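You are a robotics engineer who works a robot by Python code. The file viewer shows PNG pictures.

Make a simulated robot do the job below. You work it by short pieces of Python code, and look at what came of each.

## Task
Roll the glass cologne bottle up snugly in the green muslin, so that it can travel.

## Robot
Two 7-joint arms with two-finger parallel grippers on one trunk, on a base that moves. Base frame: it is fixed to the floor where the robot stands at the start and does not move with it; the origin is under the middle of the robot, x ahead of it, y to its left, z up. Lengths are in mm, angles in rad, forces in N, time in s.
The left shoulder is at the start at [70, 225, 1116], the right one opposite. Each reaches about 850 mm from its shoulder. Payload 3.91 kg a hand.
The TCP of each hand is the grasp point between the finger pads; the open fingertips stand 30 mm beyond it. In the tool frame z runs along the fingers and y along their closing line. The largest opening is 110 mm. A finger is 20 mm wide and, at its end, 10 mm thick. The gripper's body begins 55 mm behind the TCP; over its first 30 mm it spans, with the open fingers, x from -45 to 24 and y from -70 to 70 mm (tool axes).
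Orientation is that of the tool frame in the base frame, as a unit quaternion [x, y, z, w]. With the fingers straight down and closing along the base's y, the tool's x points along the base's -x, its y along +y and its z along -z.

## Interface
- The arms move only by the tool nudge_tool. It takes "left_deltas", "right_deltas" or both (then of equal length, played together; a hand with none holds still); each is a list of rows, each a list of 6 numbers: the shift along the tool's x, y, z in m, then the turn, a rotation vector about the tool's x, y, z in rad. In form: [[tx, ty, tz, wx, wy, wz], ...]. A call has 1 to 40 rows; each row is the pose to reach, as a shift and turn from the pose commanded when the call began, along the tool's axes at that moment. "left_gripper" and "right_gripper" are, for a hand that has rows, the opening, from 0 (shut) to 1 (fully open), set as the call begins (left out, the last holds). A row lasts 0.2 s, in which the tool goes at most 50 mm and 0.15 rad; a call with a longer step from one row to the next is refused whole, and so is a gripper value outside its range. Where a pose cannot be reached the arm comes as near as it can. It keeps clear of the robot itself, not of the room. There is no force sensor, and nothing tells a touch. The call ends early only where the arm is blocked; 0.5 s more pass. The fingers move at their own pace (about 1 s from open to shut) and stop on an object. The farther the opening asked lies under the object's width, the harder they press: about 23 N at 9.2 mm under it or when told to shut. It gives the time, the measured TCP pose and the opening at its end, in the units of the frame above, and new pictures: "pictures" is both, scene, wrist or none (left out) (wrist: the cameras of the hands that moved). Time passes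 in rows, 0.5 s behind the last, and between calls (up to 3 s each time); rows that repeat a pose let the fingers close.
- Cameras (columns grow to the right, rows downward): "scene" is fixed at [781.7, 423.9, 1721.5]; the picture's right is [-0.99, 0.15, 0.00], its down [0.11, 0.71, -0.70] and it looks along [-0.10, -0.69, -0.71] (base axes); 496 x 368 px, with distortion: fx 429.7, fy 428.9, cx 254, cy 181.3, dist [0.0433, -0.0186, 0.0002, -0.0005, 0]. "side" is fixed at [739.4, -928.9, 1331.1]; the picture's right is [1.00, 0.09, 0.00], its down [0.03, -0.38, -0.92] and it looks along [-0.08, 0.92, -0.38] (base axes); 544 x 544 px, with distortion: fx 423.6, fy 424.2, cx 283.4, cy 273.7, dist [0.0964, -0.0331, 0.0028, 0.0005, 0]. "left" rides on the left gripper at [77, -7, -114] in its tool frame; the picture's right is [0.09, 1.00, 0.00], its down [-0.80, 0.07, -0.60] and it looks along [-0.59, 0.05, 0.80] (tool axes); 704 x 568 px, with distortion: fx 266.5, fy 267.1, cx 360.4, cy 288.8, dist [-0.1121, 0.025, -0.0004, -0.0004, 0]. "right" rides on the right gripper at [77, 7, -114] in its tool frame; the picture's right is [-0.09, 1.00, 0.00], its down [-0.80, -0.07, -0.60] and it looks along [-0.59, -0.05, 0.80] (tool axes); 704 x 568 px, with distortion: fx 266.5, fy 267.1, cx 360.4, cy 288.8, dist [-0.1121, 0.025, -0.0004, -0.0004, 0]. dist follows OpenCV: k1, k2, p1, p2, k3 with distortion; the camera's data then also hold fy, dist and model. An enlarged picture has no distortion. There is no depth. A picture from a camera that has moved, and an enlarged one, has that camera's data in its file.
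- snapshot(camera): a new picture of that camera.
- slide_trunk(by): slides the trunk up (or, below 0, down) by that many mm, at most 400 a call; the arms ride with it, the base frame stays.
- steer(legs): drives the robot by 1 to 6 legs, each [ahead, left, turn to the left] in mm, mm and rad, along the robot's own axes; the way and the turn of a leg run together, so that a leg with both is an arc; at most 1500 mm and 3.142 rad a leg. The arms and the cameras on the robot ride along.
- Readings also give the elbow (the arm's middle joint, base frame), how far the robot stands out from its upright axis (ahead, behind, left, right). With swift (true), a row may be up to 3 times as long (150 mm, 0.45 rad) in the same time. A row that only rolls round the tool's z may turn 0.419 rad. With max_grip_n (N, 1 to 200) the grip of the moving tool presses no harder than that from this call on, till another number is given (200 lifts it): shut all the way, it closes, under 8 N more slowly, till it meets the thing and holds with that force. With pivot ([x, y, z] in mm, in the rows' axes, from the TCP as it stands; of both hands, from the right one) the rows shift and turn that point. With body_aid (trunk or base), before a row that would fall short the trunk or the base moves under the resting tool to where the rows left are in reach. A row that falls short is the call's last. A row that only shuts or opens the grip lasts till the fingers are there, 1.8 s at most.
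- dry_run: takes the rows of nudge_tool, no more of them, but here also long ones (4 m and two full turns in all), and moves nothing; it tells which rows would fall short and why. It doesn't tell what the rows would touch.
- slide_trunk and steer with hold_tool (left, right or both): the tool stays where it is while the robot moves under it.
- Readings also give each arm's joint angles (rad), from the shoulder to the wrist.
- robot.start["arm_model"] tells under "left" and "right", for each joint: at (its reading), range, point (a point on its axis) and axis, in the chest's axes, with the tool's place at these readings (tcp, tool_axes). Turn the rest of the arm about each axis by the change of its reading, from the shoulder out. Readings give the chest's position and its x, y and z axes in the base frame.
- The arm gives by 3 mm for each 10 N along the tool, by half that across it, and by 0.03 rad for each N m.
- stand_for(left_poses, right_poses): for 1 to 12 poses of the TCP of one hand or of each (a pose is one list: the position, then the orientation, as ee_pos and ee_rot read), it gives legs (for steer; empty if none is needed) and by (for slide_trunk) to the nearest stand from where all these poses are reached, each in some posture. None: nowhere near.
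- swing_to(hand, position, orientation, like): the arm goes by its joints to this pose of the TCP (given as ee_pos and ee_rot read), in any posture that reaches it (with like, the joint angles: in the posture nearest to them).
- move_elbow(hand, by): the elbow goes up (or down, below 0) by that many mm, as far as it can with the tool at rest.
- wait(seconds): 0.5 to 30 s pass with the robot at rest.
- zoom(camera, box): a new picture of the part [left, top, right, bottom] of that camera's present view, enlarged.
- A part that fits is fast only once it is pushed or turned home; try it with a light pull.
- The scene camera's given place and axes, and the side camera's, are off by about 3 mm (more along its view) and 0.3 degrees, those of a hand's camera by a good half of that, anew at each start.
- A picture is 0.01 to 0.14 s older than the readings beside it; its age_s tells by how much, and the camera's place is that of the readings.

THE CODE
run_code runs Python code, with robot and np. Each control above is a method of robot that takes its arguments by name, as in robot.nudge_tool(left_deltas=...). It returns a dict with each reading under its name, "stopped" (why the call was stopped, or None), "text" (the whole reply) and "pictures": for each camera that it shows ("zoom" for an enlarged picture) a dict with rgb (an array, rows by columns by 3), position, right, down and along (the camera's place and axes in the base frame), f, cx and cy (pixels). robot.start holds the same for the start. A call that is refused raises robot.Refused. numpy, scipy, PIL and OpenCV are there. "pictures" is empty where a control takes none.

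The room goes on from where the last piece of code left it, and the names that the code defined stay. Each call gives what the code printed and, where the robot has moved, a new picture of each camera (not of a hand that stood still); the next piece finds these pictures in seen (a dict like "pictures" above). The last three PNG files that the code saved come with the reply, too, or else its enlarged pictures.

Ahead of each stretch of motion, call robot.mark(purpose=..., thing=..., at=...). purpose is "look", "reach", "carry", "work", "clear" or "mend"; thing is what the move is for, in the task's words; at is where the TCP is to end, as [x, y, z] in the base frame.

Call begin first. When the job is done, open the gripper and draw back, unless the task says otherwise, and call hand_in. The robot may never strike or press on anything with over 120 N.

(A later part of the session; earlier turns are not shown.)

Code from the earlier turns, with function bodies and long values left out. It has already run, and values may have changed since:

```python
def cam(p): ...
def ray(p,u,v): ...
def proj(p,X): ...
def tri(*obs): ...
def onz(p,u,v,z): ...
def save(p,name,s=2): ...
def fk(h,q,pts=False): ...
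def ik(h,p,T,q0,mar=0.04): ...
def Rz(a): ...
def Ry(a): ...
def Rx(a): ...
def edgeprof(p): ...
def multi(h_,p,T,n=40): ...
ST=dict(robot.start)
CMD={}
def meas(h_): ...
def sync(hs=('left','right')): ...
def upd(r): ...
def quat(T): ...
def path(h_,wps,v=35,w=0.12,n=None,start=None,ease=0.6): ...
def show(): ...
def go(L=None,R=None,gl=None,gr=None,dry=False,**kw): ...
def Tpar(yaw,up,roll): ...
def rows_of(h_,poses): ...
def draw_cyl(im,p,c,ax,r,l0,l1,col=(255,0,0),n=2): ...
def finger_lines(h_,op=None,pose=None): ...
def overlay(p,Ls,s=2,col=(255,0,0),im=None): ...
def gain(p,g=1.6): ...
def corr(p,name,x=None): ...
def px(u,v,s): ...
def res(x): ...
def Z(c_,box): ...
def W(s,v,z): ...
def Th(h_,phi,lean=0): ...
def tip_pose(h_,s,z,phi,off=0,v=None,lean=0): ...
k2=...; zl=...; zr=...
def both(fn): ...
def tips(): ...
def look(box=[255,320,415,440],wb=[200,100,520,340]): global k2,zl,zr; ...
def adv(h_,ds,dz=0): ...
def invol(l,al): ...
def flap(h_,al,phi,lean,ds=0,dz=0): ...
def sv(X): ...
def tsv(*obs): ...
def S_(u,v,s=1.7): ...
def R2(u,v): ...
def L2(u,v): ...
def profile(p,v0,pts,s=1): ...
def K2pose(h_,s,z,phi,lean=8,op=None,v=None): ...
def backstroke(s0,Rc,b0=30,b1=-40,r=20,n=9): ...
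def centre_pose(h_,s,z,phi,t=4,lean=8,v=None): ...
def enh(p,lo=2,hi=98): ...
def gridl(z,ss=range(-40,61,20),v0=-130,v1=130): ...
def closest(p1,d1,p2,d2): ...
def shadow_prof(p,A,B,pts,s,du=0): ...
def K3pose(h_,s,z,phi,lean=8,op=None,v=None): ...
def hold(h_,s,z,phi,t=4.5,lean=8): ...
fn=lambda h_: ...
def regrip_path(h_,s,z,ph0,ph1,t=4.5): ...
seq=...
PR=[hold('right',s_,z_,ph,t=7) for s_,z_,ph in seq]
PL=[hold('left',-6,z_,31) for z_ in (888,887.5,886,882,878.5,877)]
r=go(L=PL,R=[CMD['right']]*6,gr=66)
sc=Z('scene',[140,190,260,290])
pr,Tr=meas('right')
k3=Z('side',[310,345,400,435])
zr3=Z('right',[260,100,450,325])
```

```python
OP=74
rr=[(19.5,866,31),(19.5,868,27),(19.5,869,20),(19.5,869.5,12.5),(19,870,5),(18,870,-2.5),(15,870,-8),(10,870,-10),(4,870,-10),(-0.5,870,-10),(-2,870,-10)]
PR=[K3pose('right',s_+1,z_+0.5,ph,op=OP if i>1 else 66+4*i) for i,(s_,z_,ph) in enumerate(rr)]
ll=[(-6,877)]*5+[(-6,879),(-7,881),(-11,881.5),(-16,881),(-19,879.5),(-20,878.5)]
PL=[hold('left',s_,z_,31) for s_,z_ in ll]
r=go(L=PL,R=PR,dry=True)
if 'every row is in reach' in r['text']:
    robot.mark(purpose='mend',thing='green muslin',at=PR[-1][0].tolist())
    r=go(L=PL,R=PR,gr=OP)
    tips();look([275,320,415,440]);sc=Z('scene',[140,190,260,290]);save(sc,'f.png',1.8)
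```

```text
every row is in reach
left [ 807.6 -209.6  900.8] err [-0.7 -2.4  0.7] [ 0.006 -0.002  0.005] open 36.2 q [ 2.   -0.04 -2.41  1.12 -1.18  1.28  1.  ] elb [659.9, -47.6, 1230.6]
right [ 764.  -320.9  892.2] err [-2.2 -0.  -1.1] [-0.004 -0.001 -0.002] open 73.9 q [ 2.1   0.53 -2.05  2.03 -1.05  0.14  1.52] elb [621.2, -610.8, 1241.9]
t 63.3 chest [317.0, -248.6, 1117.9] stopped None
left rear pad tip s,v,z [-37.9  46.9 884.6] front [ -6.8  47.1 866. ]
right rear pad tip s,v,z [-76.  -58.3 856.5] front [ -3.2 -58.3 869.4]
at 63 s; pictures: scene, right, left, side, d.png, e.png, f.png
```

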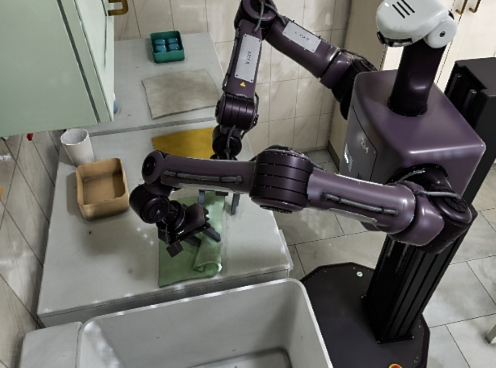

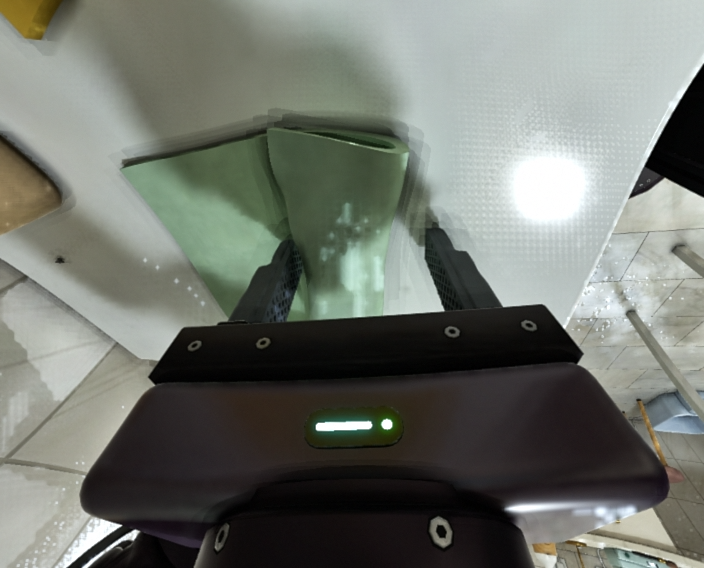

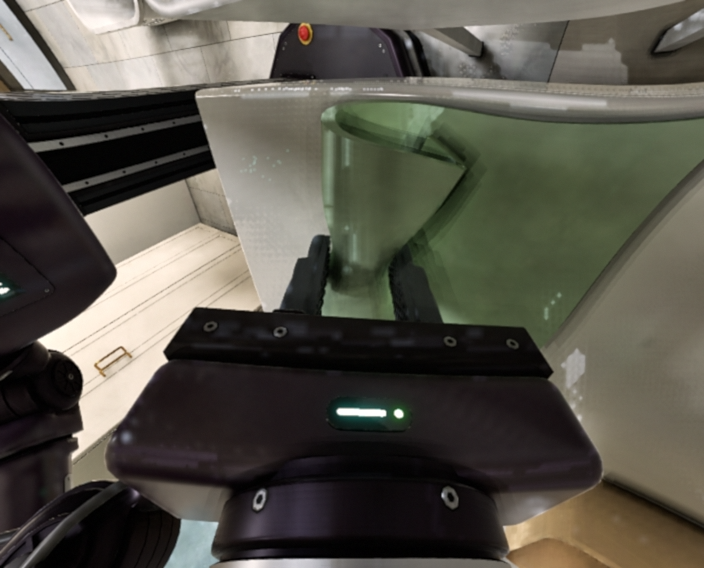

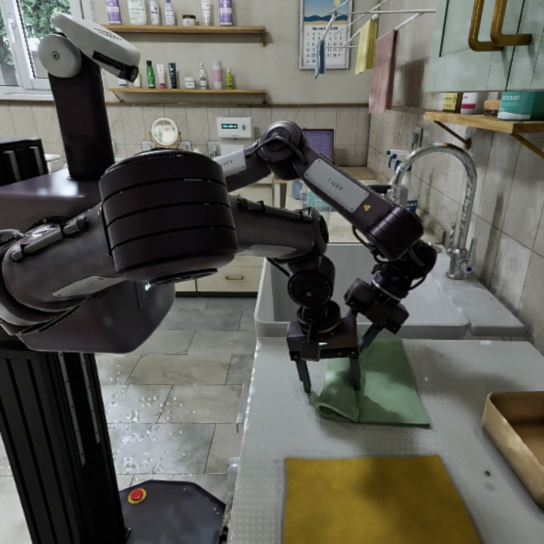

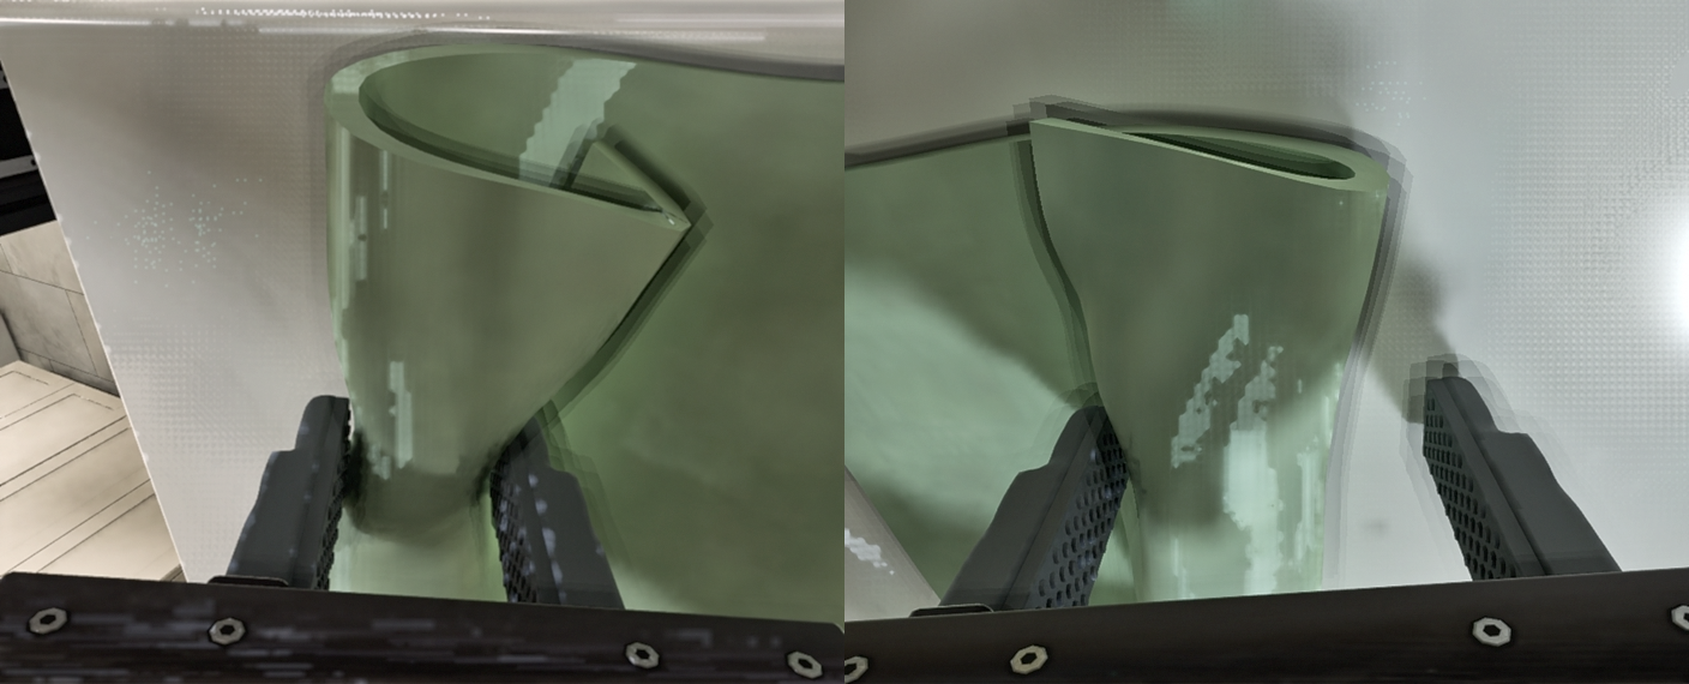

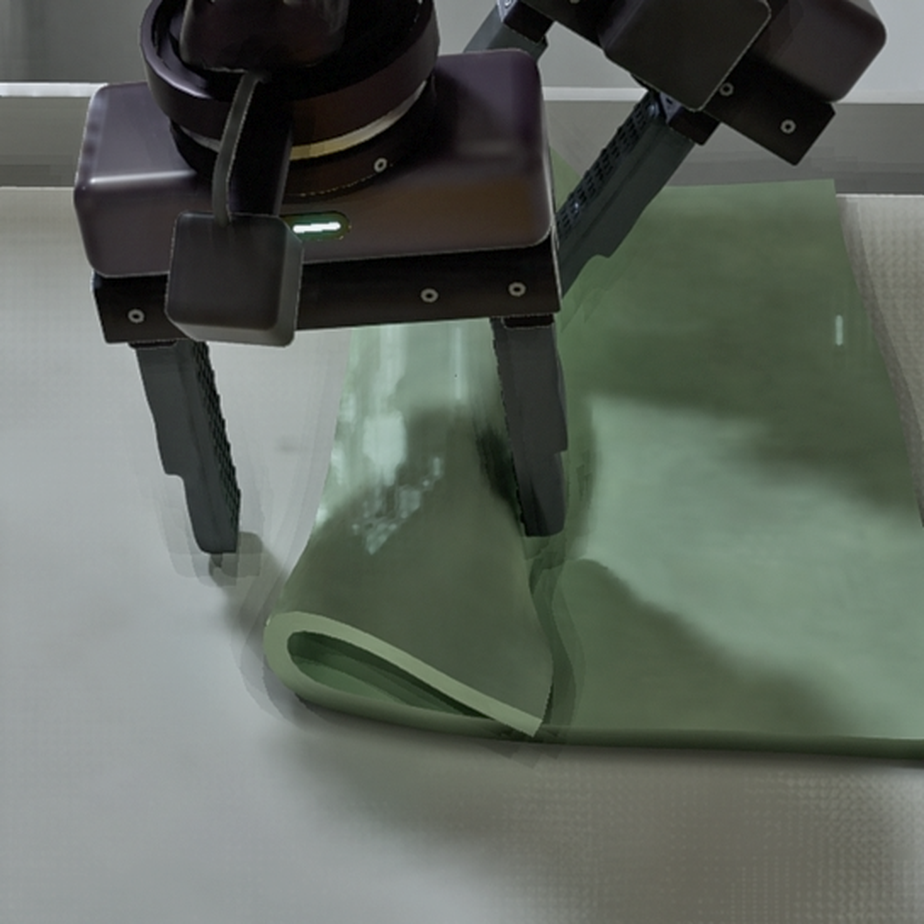

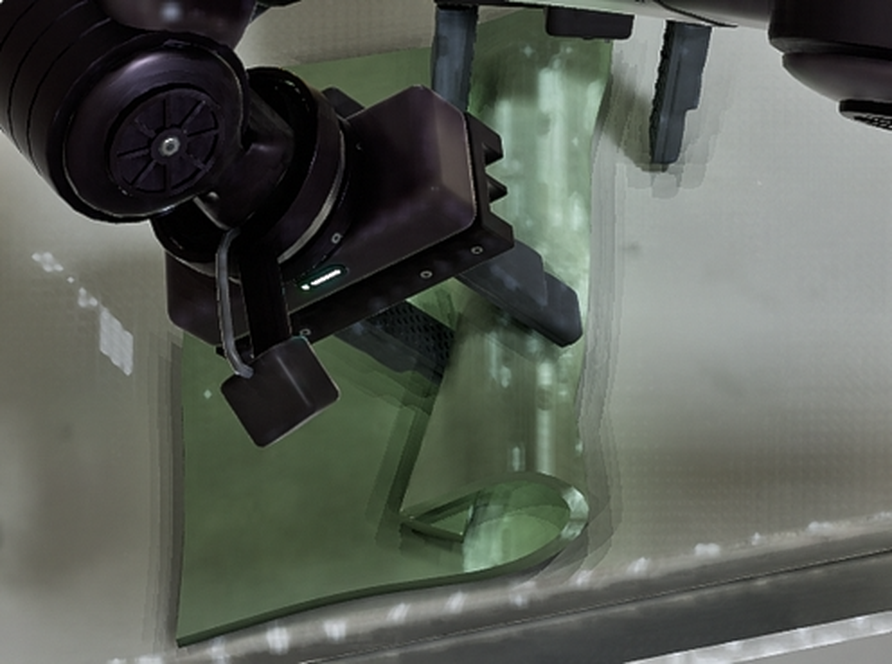

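```python
for u,v in [(348,340),(333,430),(322,500),(305,555),(265,635)]: print('rear side',sv(onz(k2,*px(u,v,1.7),868)))
print('far right',sv(onz(corr(seen['right'],'right'),121,166,856)),'far left',sv(onz(sc,*px(177,641,1.8),856)))
g0=hold('right',-24,872,-10,t=7.5);c0=CMD['right']
robot.mark(purpose='mend',thing='green muslin',at=g0[0].tolist())
r=go(R=[((c0[0]+g0[0]*2)/3,g0[1]),g0,g0,g0,g0],gr=15,max_grip_n=18)
tips();look([275,320,415,440]);sc=Z('scene',[140,190,260,290]);save(sc,'f.png',1.8)
```

```text
rear side [-51.5  14.4 868. ]
rear side [-53.5 -28.7 868. ]
rear side [-54.8 -59.5 868. ]
rear side [-57.8 -82.5 868. ]
rear side [ -65.5 -114.2  868. ]
far right [ 112.5 -116.8  856. ] far left [ 97.9 147.1 856. ]
left [ 807.6 -209.5  900.8] err [-0.7 -2.3  0.7] [ 0.009 -0.005  0.007] open 36.0 q [ 2.   -0.04 -2.41  1.12 -1.18  1.28  1.  ] elb [659.9, -47.6, 1230.6]
right [ 780.3 -320.7  892.8] err [-1.7 -0.1 -2.1] [ 0.002 -0.    -0.004] open 37.4 q [ 2.08  0.52 -2.05  1.97 -1.05  0.16  1.48] elb [622.8, -599.8, 1239.5]
t 64.8 chest [316.9, -248.6, 1117.9] stopped None
left rear pad tip s,v,z [-37.7  47.  884.4] front [ -6.8  47.4 866. ]
right rear pad tip s,v,z [-41.8 -57.  860.3] front [ -4.9 -57.1 866.8]
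at 65 s; pictures: scene, right, side, d.png, e.png, f.png
```

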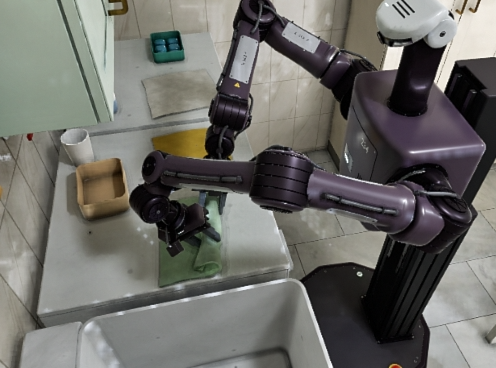

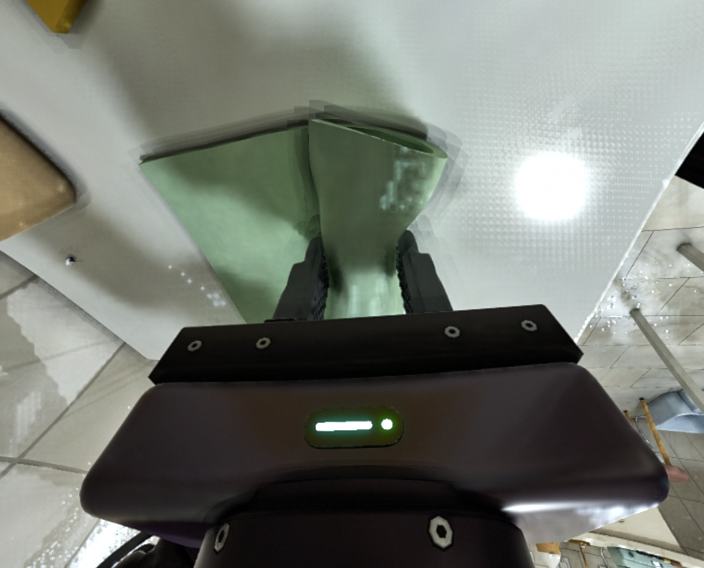

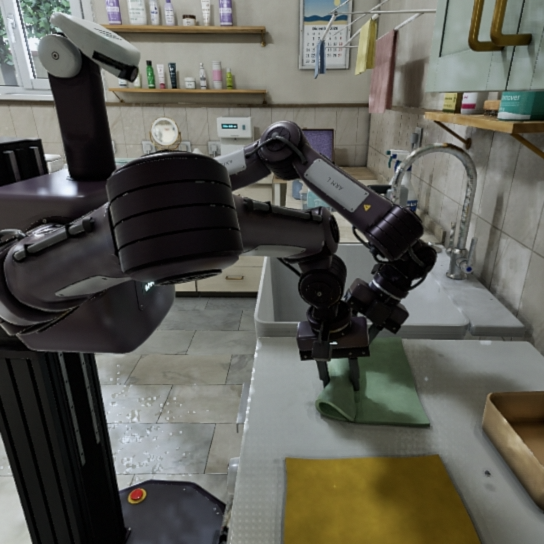

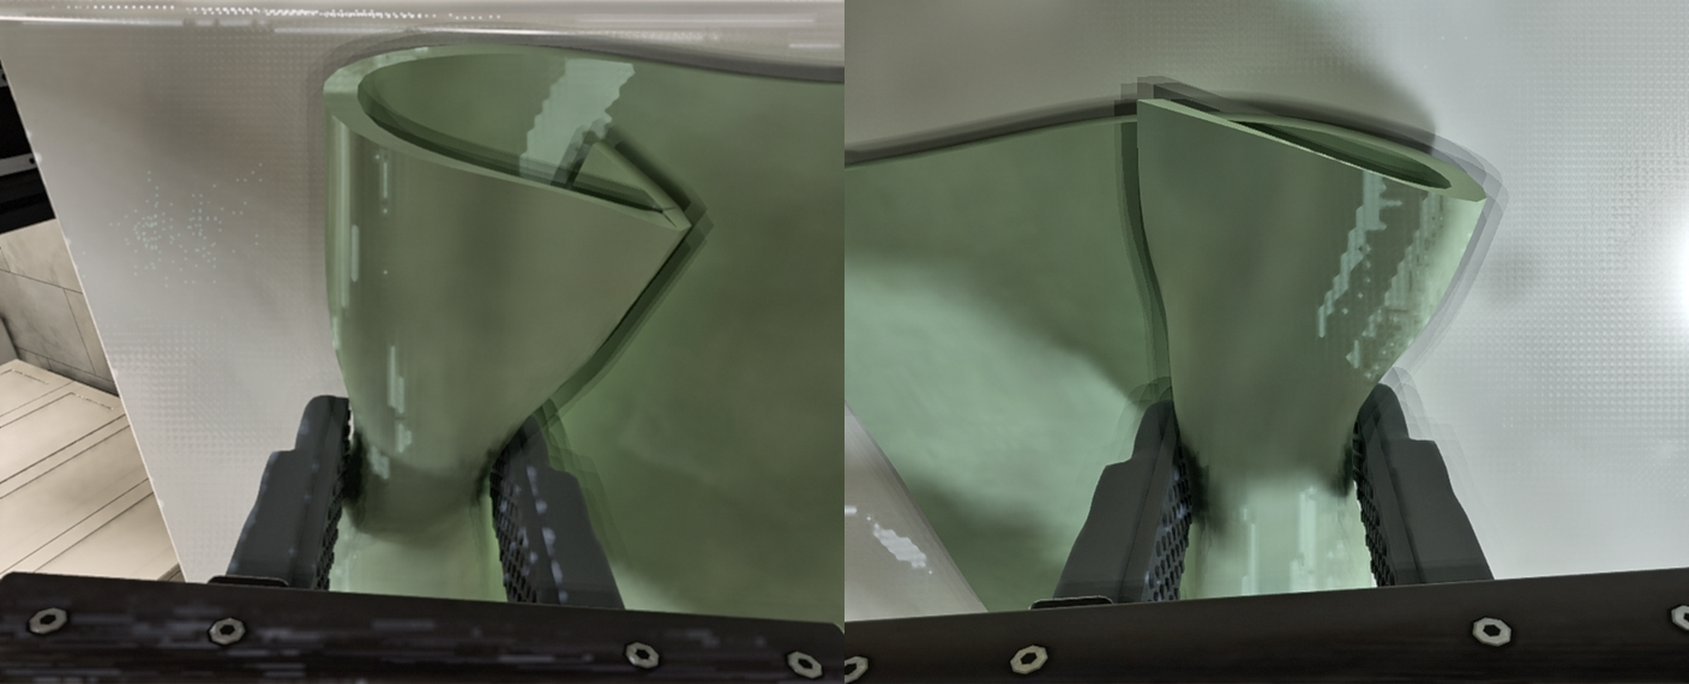

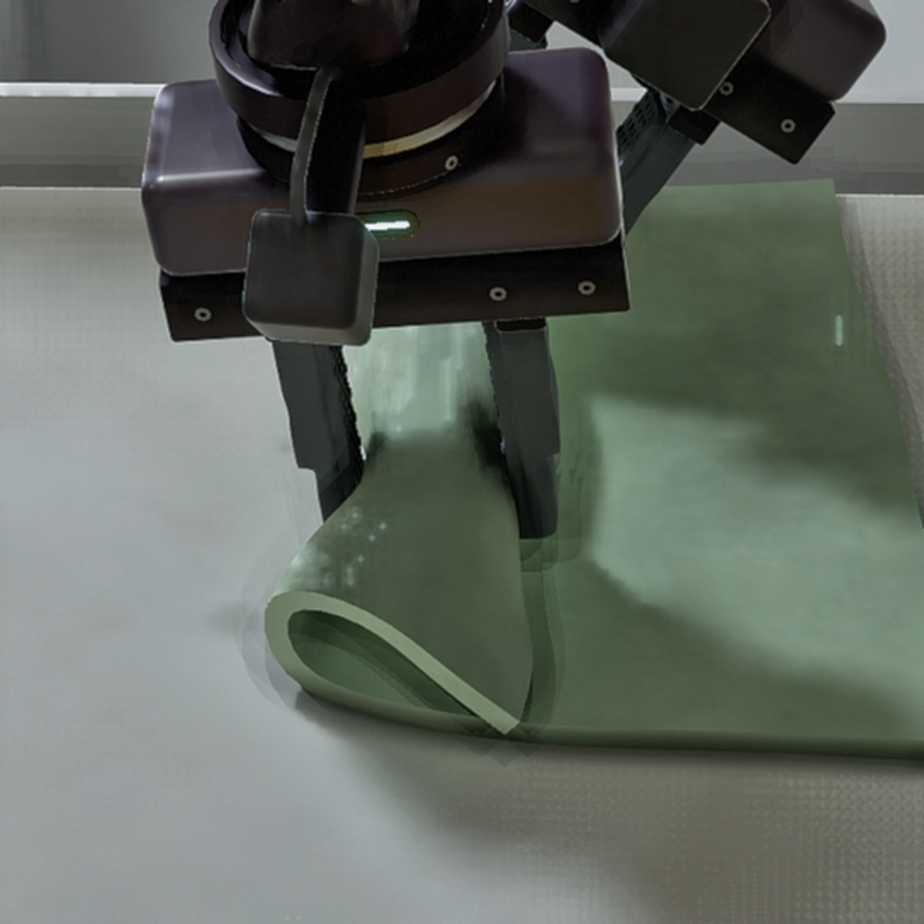

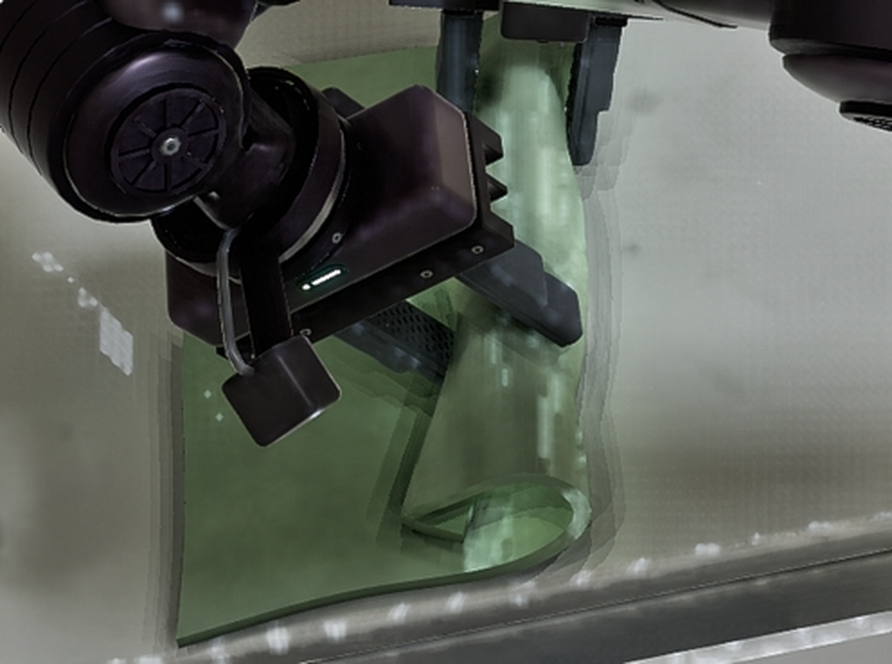

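```python
PL=[hold('left',-20,878.5,31,t=1),hold('left',-20,879.5,31,t=-5),hold('left',-20,880,29,t=-9),hold('left',-20.5,880,22,t=-9),hold('left',-21,879,14.5,t=-7),hold('left',-21,878,7,t=-4),hold('left',-21,877,-0.5,t=0),hold('left',-21,876,-7,t=4),hold('left',-21,876,-10,t=7.5)]
r=go(L=PL,dry=True)
if 'every row is in reach' in r['text']:
    robot.mark(purpose='work',thing='green muslin',at=PL[-1][0].tolist())
    r=go(L=[CMD['left']],gl=52)
    r=go(L=PL,gl=74)
    tips();look([275,320,415,440]);sc=Z('scene',[140,190,260,290]);save(sc,'f.png',1.8)
```

```text
every row is in reach
left [ 807.6 -208.8  901.5] err [-0.7 -1.6  1.4] [-0.004 -0.     0.006] open 51.7 q [ 2.   -0.04 -2.4   1.13 -1.18  1.28  1.  ] elb [660.8, -47.4, 1229.7]
right [ 779.3 -320.7  893. ] err [-2.7 -0.1 -1.9] [ 0.     0.004 -0.001] open 37.2 q [ 2.08  0.52 -2.05  1.97 -1.04  0.16  1.48] elb [620.9, -604.2, 1240.5]
t 65.5 chest [316.9, -248.6, 1117.9] stopped None
left [ 789.9 -208.5  898.9] err [-0.5 -1.8  1. ] [ 0.003 -0.006  0.004] open 73.9 q [ 2.1   0.41 -2.07  1.9  -0.99  0.22  1.44] elb [634.8, 83.1, 1250.2]
right [ 780.8 -321.7  891.9] err [-1.2 -1.1 -3. ] [ 0.     0.004 -0.001] open 37.2 q [ 2.08  0.52 -2.05  1.97 -1.04  0.16  1.48] elb [619.7, -603.1, 1238.9]
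t 67.8 chest [316.3, -247.7, 1117.3] stopped None
left rear pad tip s,v,z [-55.8  47.1 863. ] front [ 16.9  47.3 876.3]
right rear pad tip s,v,z [-41.3 -58.1 859.5] front [ -4.6 -58.1 865.8]
at 68 s; pictures: scene, left, side, d.png, e.png, f.png
```

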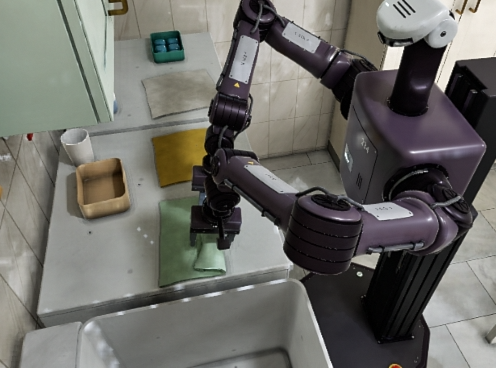

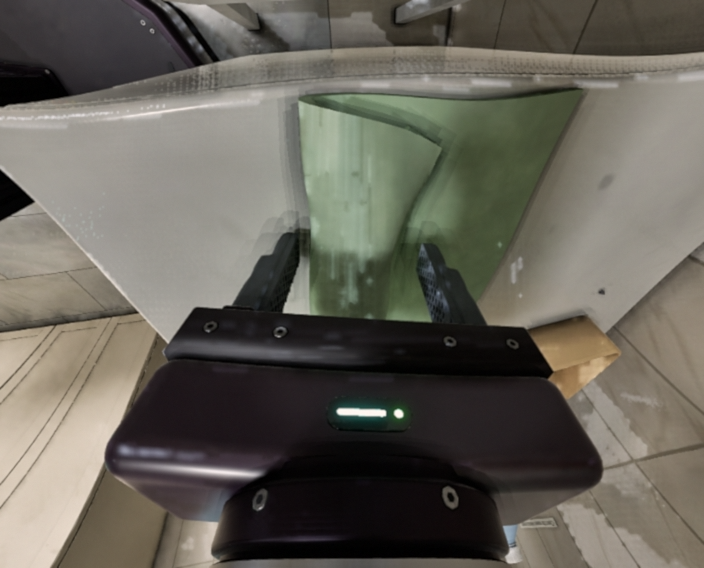

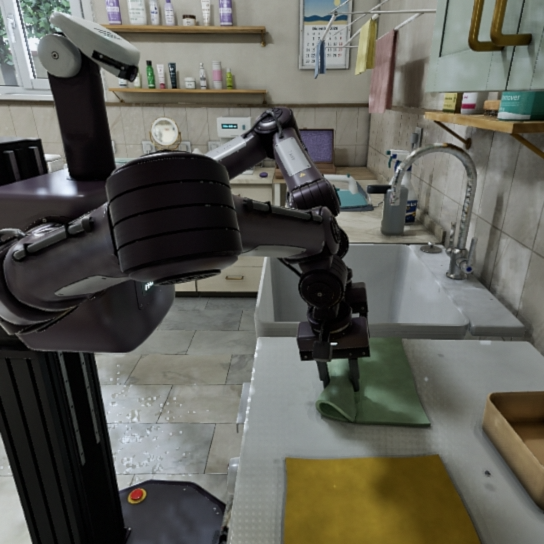

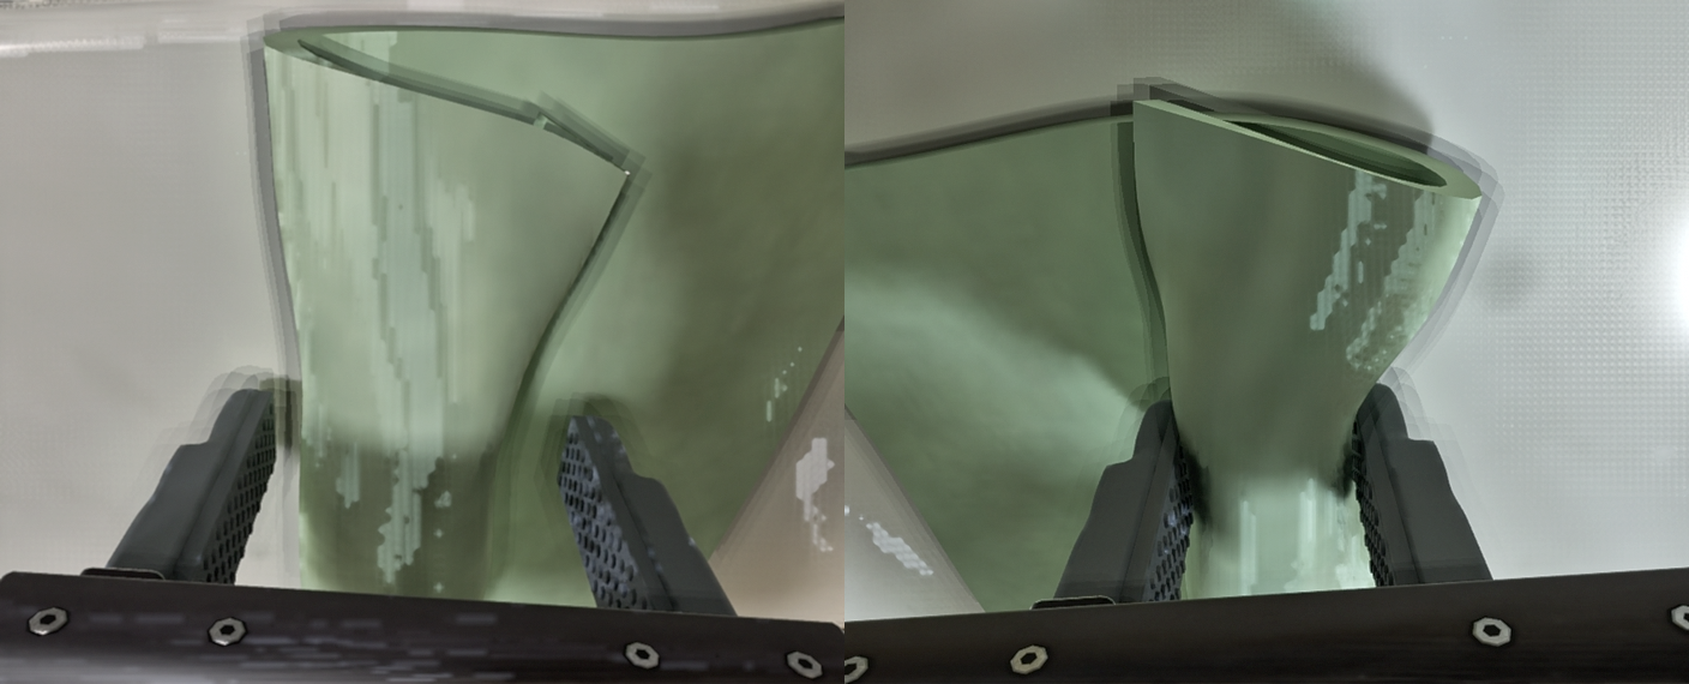

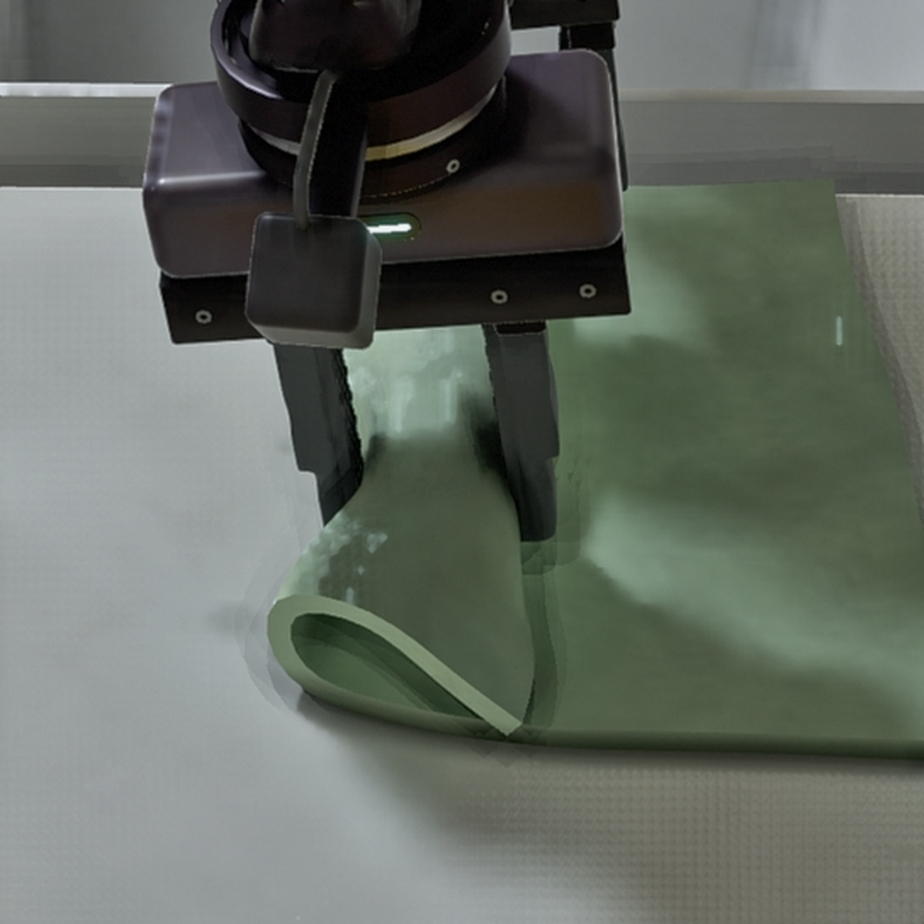

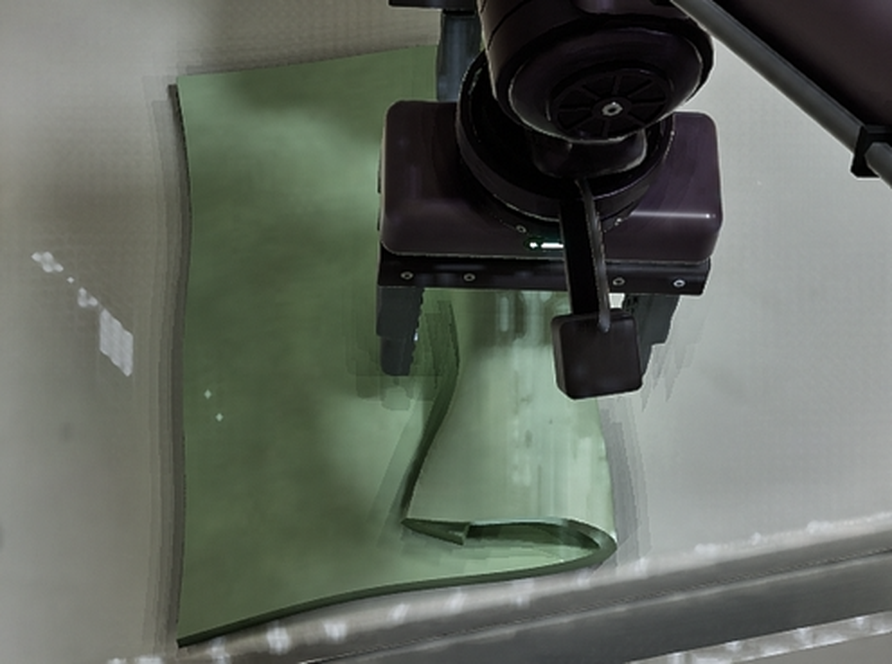

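```python
for u,v in [(301,400),(300,500),(488,470),(487,540)]: print('left sil',sv(onz(zl,*px(u,v,1.2),872)))
g0=hold('left',-23.5,872.5,-10,t=7.5)
robot.mark(purpose='work',thing='green muslin',at=g0[0].tolist())
r=go(L=[g0,g0,g0,g0],gl=15,max_grip_n=18)
tips()
seq=[(-23.5,876,-9),(-23,883,-5),(-22,889,1),(-21,892,8),(-20,893,15),(-19.5,893,22),(-19,892,28),(-18.5,890,32),(-18,888,34)]
fn=lambda h_:[hold(h_,s_,z_+(0.5 if h_=='right' else 0),ph,t=7.5) for s_,z_,ph in seq]
r=go(**both(fn),dry=True)
if 'every row is in reach' in r['text'] and 33<ST['left_opening']<44:
    robot.mark(purpose='work',thing='green muslin',at=fn('left')[-1][0].tolist())
    r=go(**both(fn))
tips();look([275,320,415,440]);sc=Z('scene',[140,190,260,290]);save(sc,'f.png',1.8)
```

```text
left sil [-49.4  59.8 872. ]
left sil [-51.   28.5 872. ]
left sil [-3.00e-01  3.63e+01  8.72e+02]
left sil [  4.    8.7 872. ]
left [ 787.  -208.8  894.7] err [-0.9 -2.3  0.3] [0.002 0.001 0.006] open 35.5 q [ 2.11  0.4  -2.09  1.9  -0.97  0.22  1.45] elb [628.2, 84.0, 1254.2]
right [ 780.6 -321.7  891.7] err [-1.4 -1.1 -3.2] [ 0.     0.004 -0.001] open 37.2 q [ 2.08  0.52 -2.05  1.97 -1.04  0.17  1.48] elb [619.7, -603.1, 1238.9]
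t 69.3 chest [316.5, -247.3, 1116.1] stopped None
left rear pad tip s,v,z [-40.   46.6 862.4] front [ -5.1  46.8 868.5]
right rear pad tip s,v,z [-41.5 -58.1 859.3] front [ -4.8 -58.1 865.6]
every row is in reach
left [ 807.7 -209.1  907. ] err [-2.  -1.4  0.5] [ 0.002 -0.002  0.003] open 34.3 q [ 2.02 -0.1  -2.5   1.08 -1.15  1.41  0.99] elb [658.5, -63.5, 1228.7]
right [ 802.5 -322.8  906.2] err [-1.8 -1.  -1.8] [-0.004  0.002 -0.002] open 37.2 q [ 2.01  0.06 -2.4   1.16 -1.26  1.29  0.97] elb [664.2, -473.6, 1228.0]
t 71.7 chest [319.0, -247.3, 1115.7] stopped None
left rear pad tip s,v,z [-37.8  47.4 891.9] front [ -9.3  47.5 872.8]
right rear pad tip s,v,z [-38.3 -58.  892. ] front [ -7.5 -58.2 871.2]
at 72 s; pictures: scene, right, left, side, d.png, e.png, f.png
```

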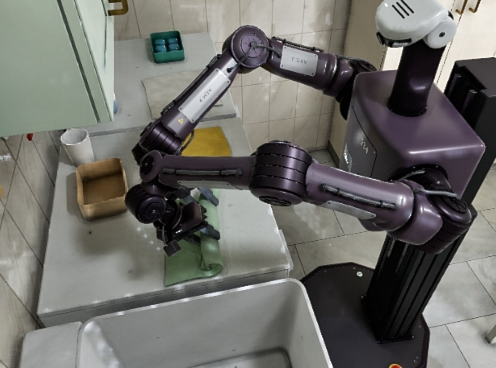

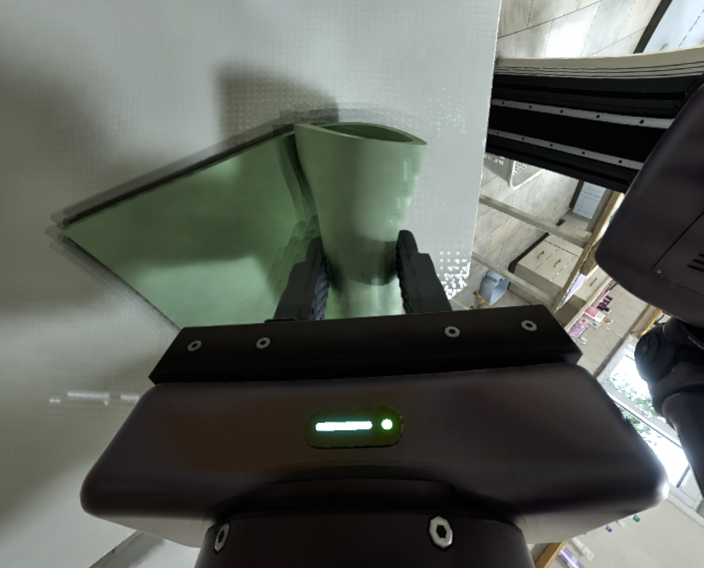

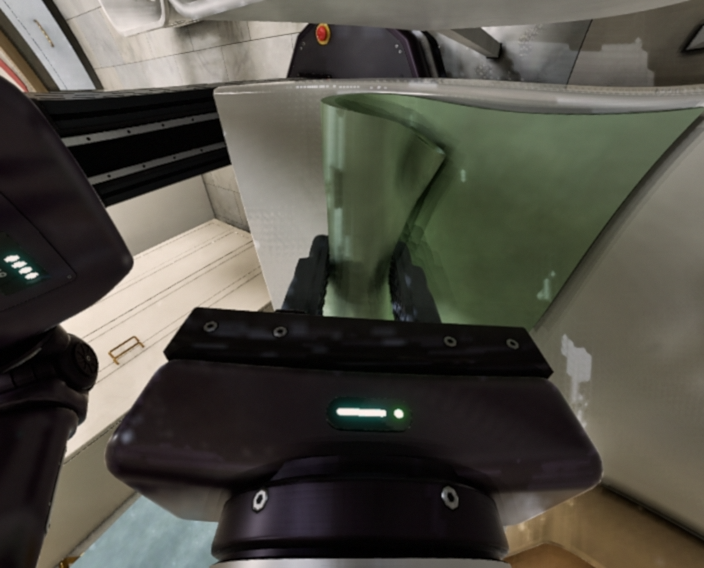

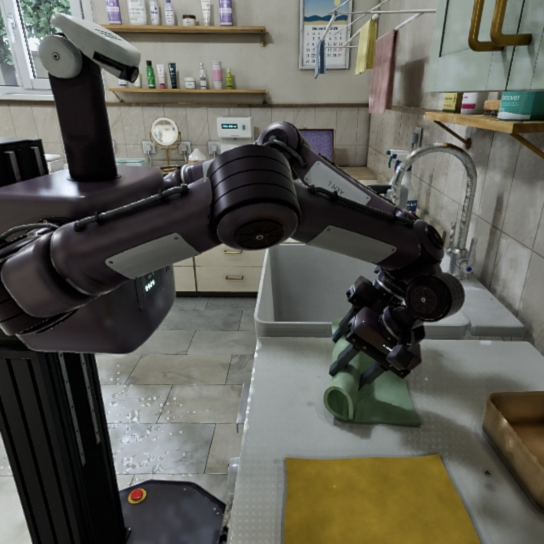

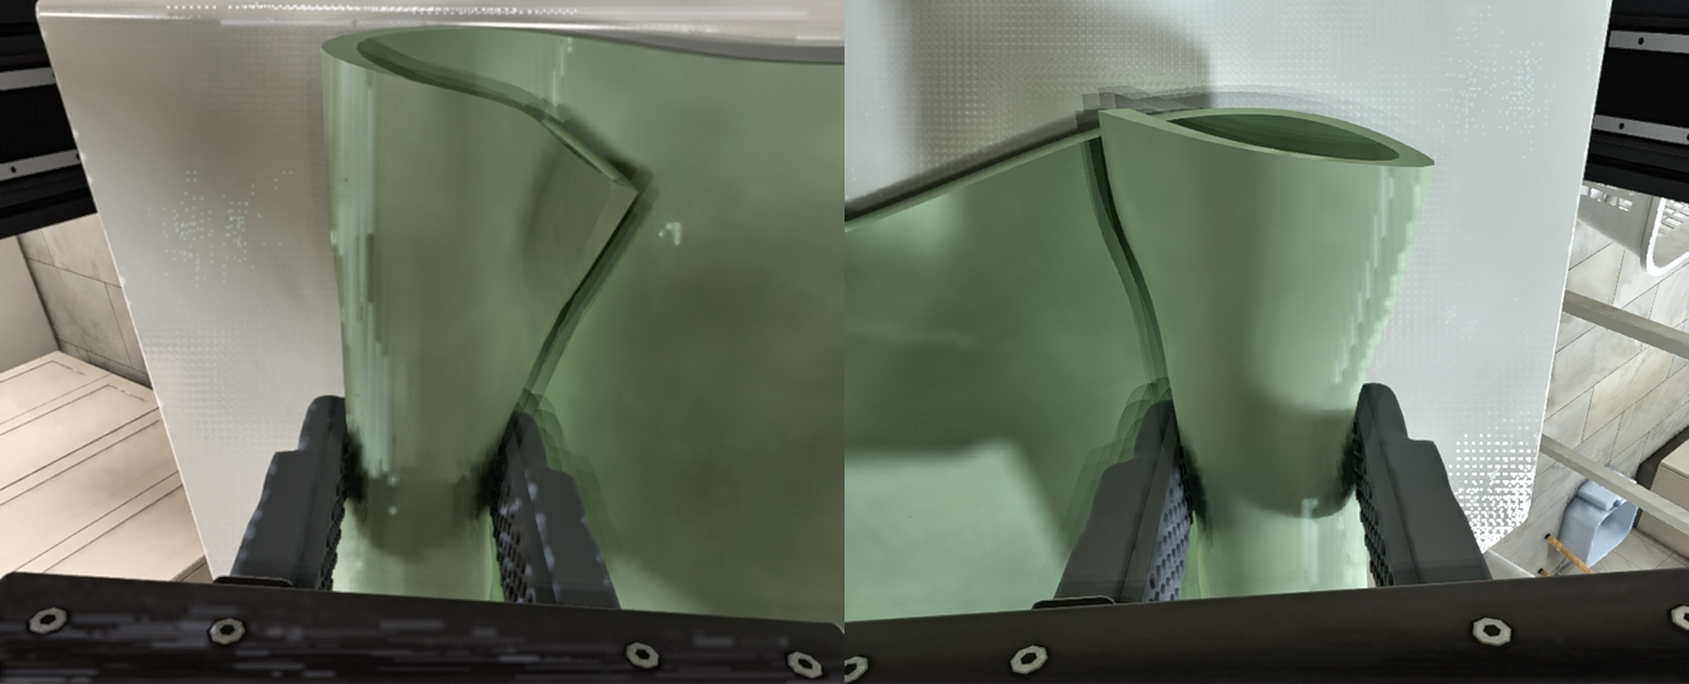

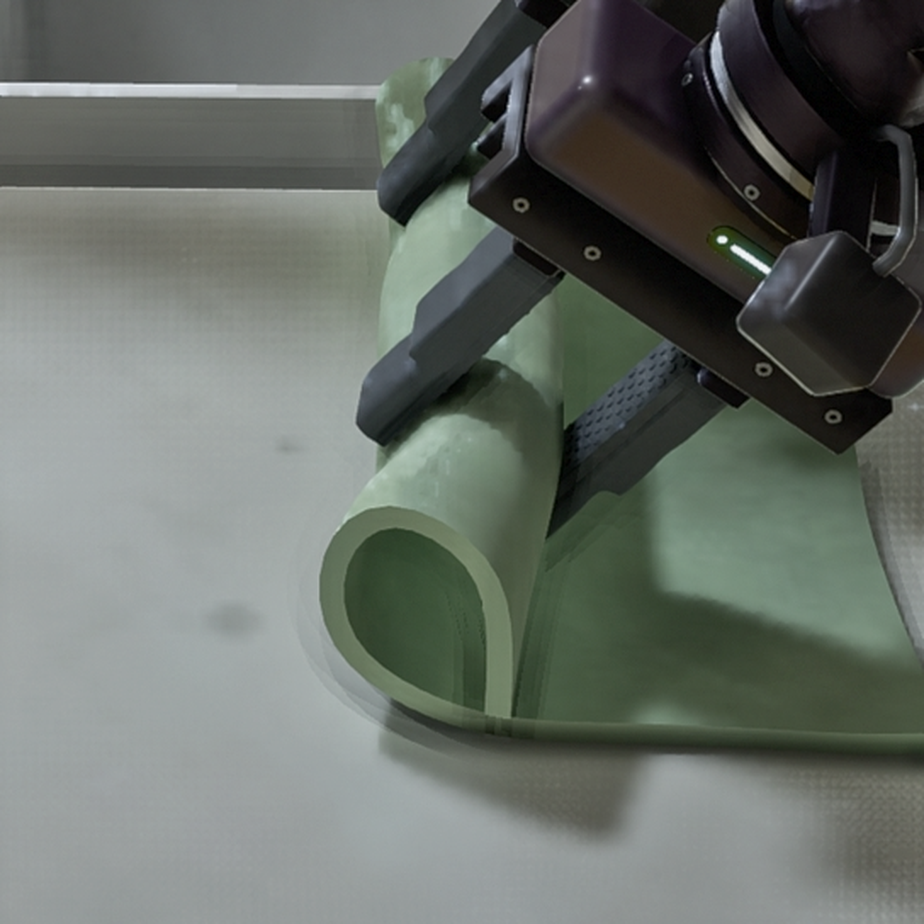

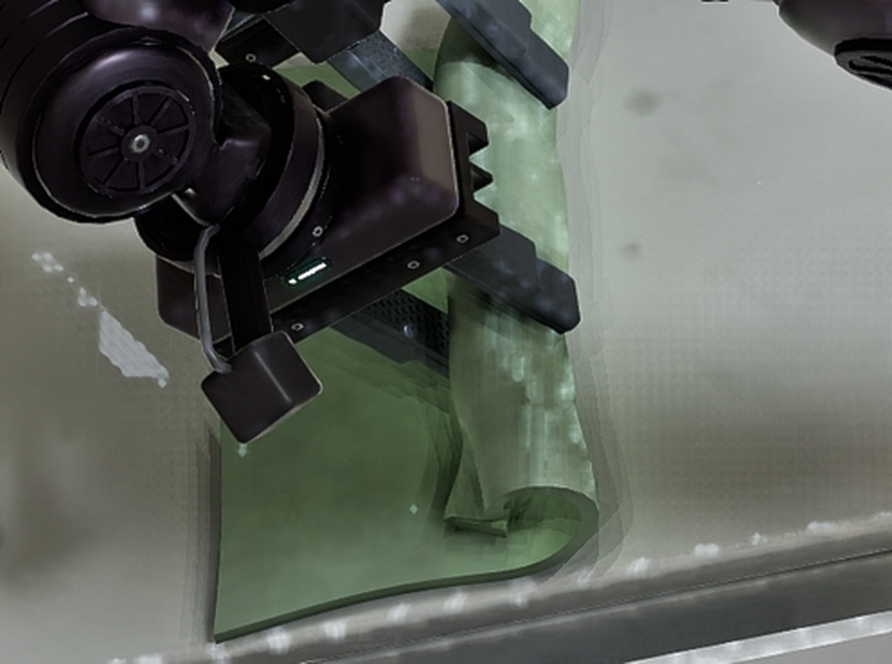

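```python
seq=[(-16.5,885.5,34),(-14,882.5,33),(-12,880,32),(-11.5,879,31.5)]
fn=lambda h_:[hold(h_,s_,z_+(1.5 if h_=='right' else 0),ph,t=7.5) for s_,z_,ph in seq]
r=go(**both(fn),dry=True)
if 'every row is in reach' in r['text']:
    robot.mark(purpose='work',thing='green muslin',at=fn('left')[-1][0].tolist())
    r=go(**both(fn));tips()
    r=go(**both(lambda h_:[(CMD[h_][0]+[0,0,dz],CMD[h_][1]) for dz in (0,1,3,4)]),gl=56,gr=56)
tips();look([275,320,415,440]);sc=Z('scene',[140,190,260,290]);save(sc,'f.png',1.8)
```

```text
every row is in reach
left [ 814.7 -209.8  898. ] err [-0.7 -1.8  0. ] [-0.001 -0.002  0.003] open 34.3 q [ 2.   -0.07 -2.47  1.09 -1.1   1.34  1.04] elb [662.1, -54.9, 1228.8]
right [ 809.7 -322.3  899.1] err [-0.2 -0.2 -1.4] [-0.004  0.002 -0.004] open 37.2 q [ 1.99  0.08 -2.36  1.17 -1.25  1.22  1.  ] elb [664.2, -478.4, 1222.7]
t 72.9 chest [318.9, -247.3, 1116.2] stopped None
left rear pad tip s,v,z [-30.1  47.  881.6] front [-8.000e-01  4.710e+01  8.637e+02]
right rear pad tip s,v,z [-30.5 -57.1 883.5] front [  1.2 -57.3 864. ]
left [ 815.2 -210.1  901.8] err [-0.2 -2.1 -0.2] [ 0.002 -0.002  0.002] open 55.5 q [ 2.02 -0.08 -2.48  1.09 -1.1   1.35  1.03] elb [661.7, -57.4, 1231.9]
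right [ 809.7 -321.8  903.8] err [-0.2  0.3 -0.7] [-0.003  0.003 -0.005] open 56.0 q [ 2.    0.08 -2.37  1.16 -1.26  1.23  0.99] elb [660.9, -480.9, 1227.8]
t 74.8 chest [318.9, -247.2, 1116.1] stopped None
left rear pad tip s,v,z [-38.6  46.8 890.9] front [  8.8  46.9 862. ]
right rear pad tip s,v,z [-38.5 -56.5 893.2] front [  9.1 -56.8 863.8]
at 75 s; pictures: scene, right, left, side, d.png, e.png, f.png
```

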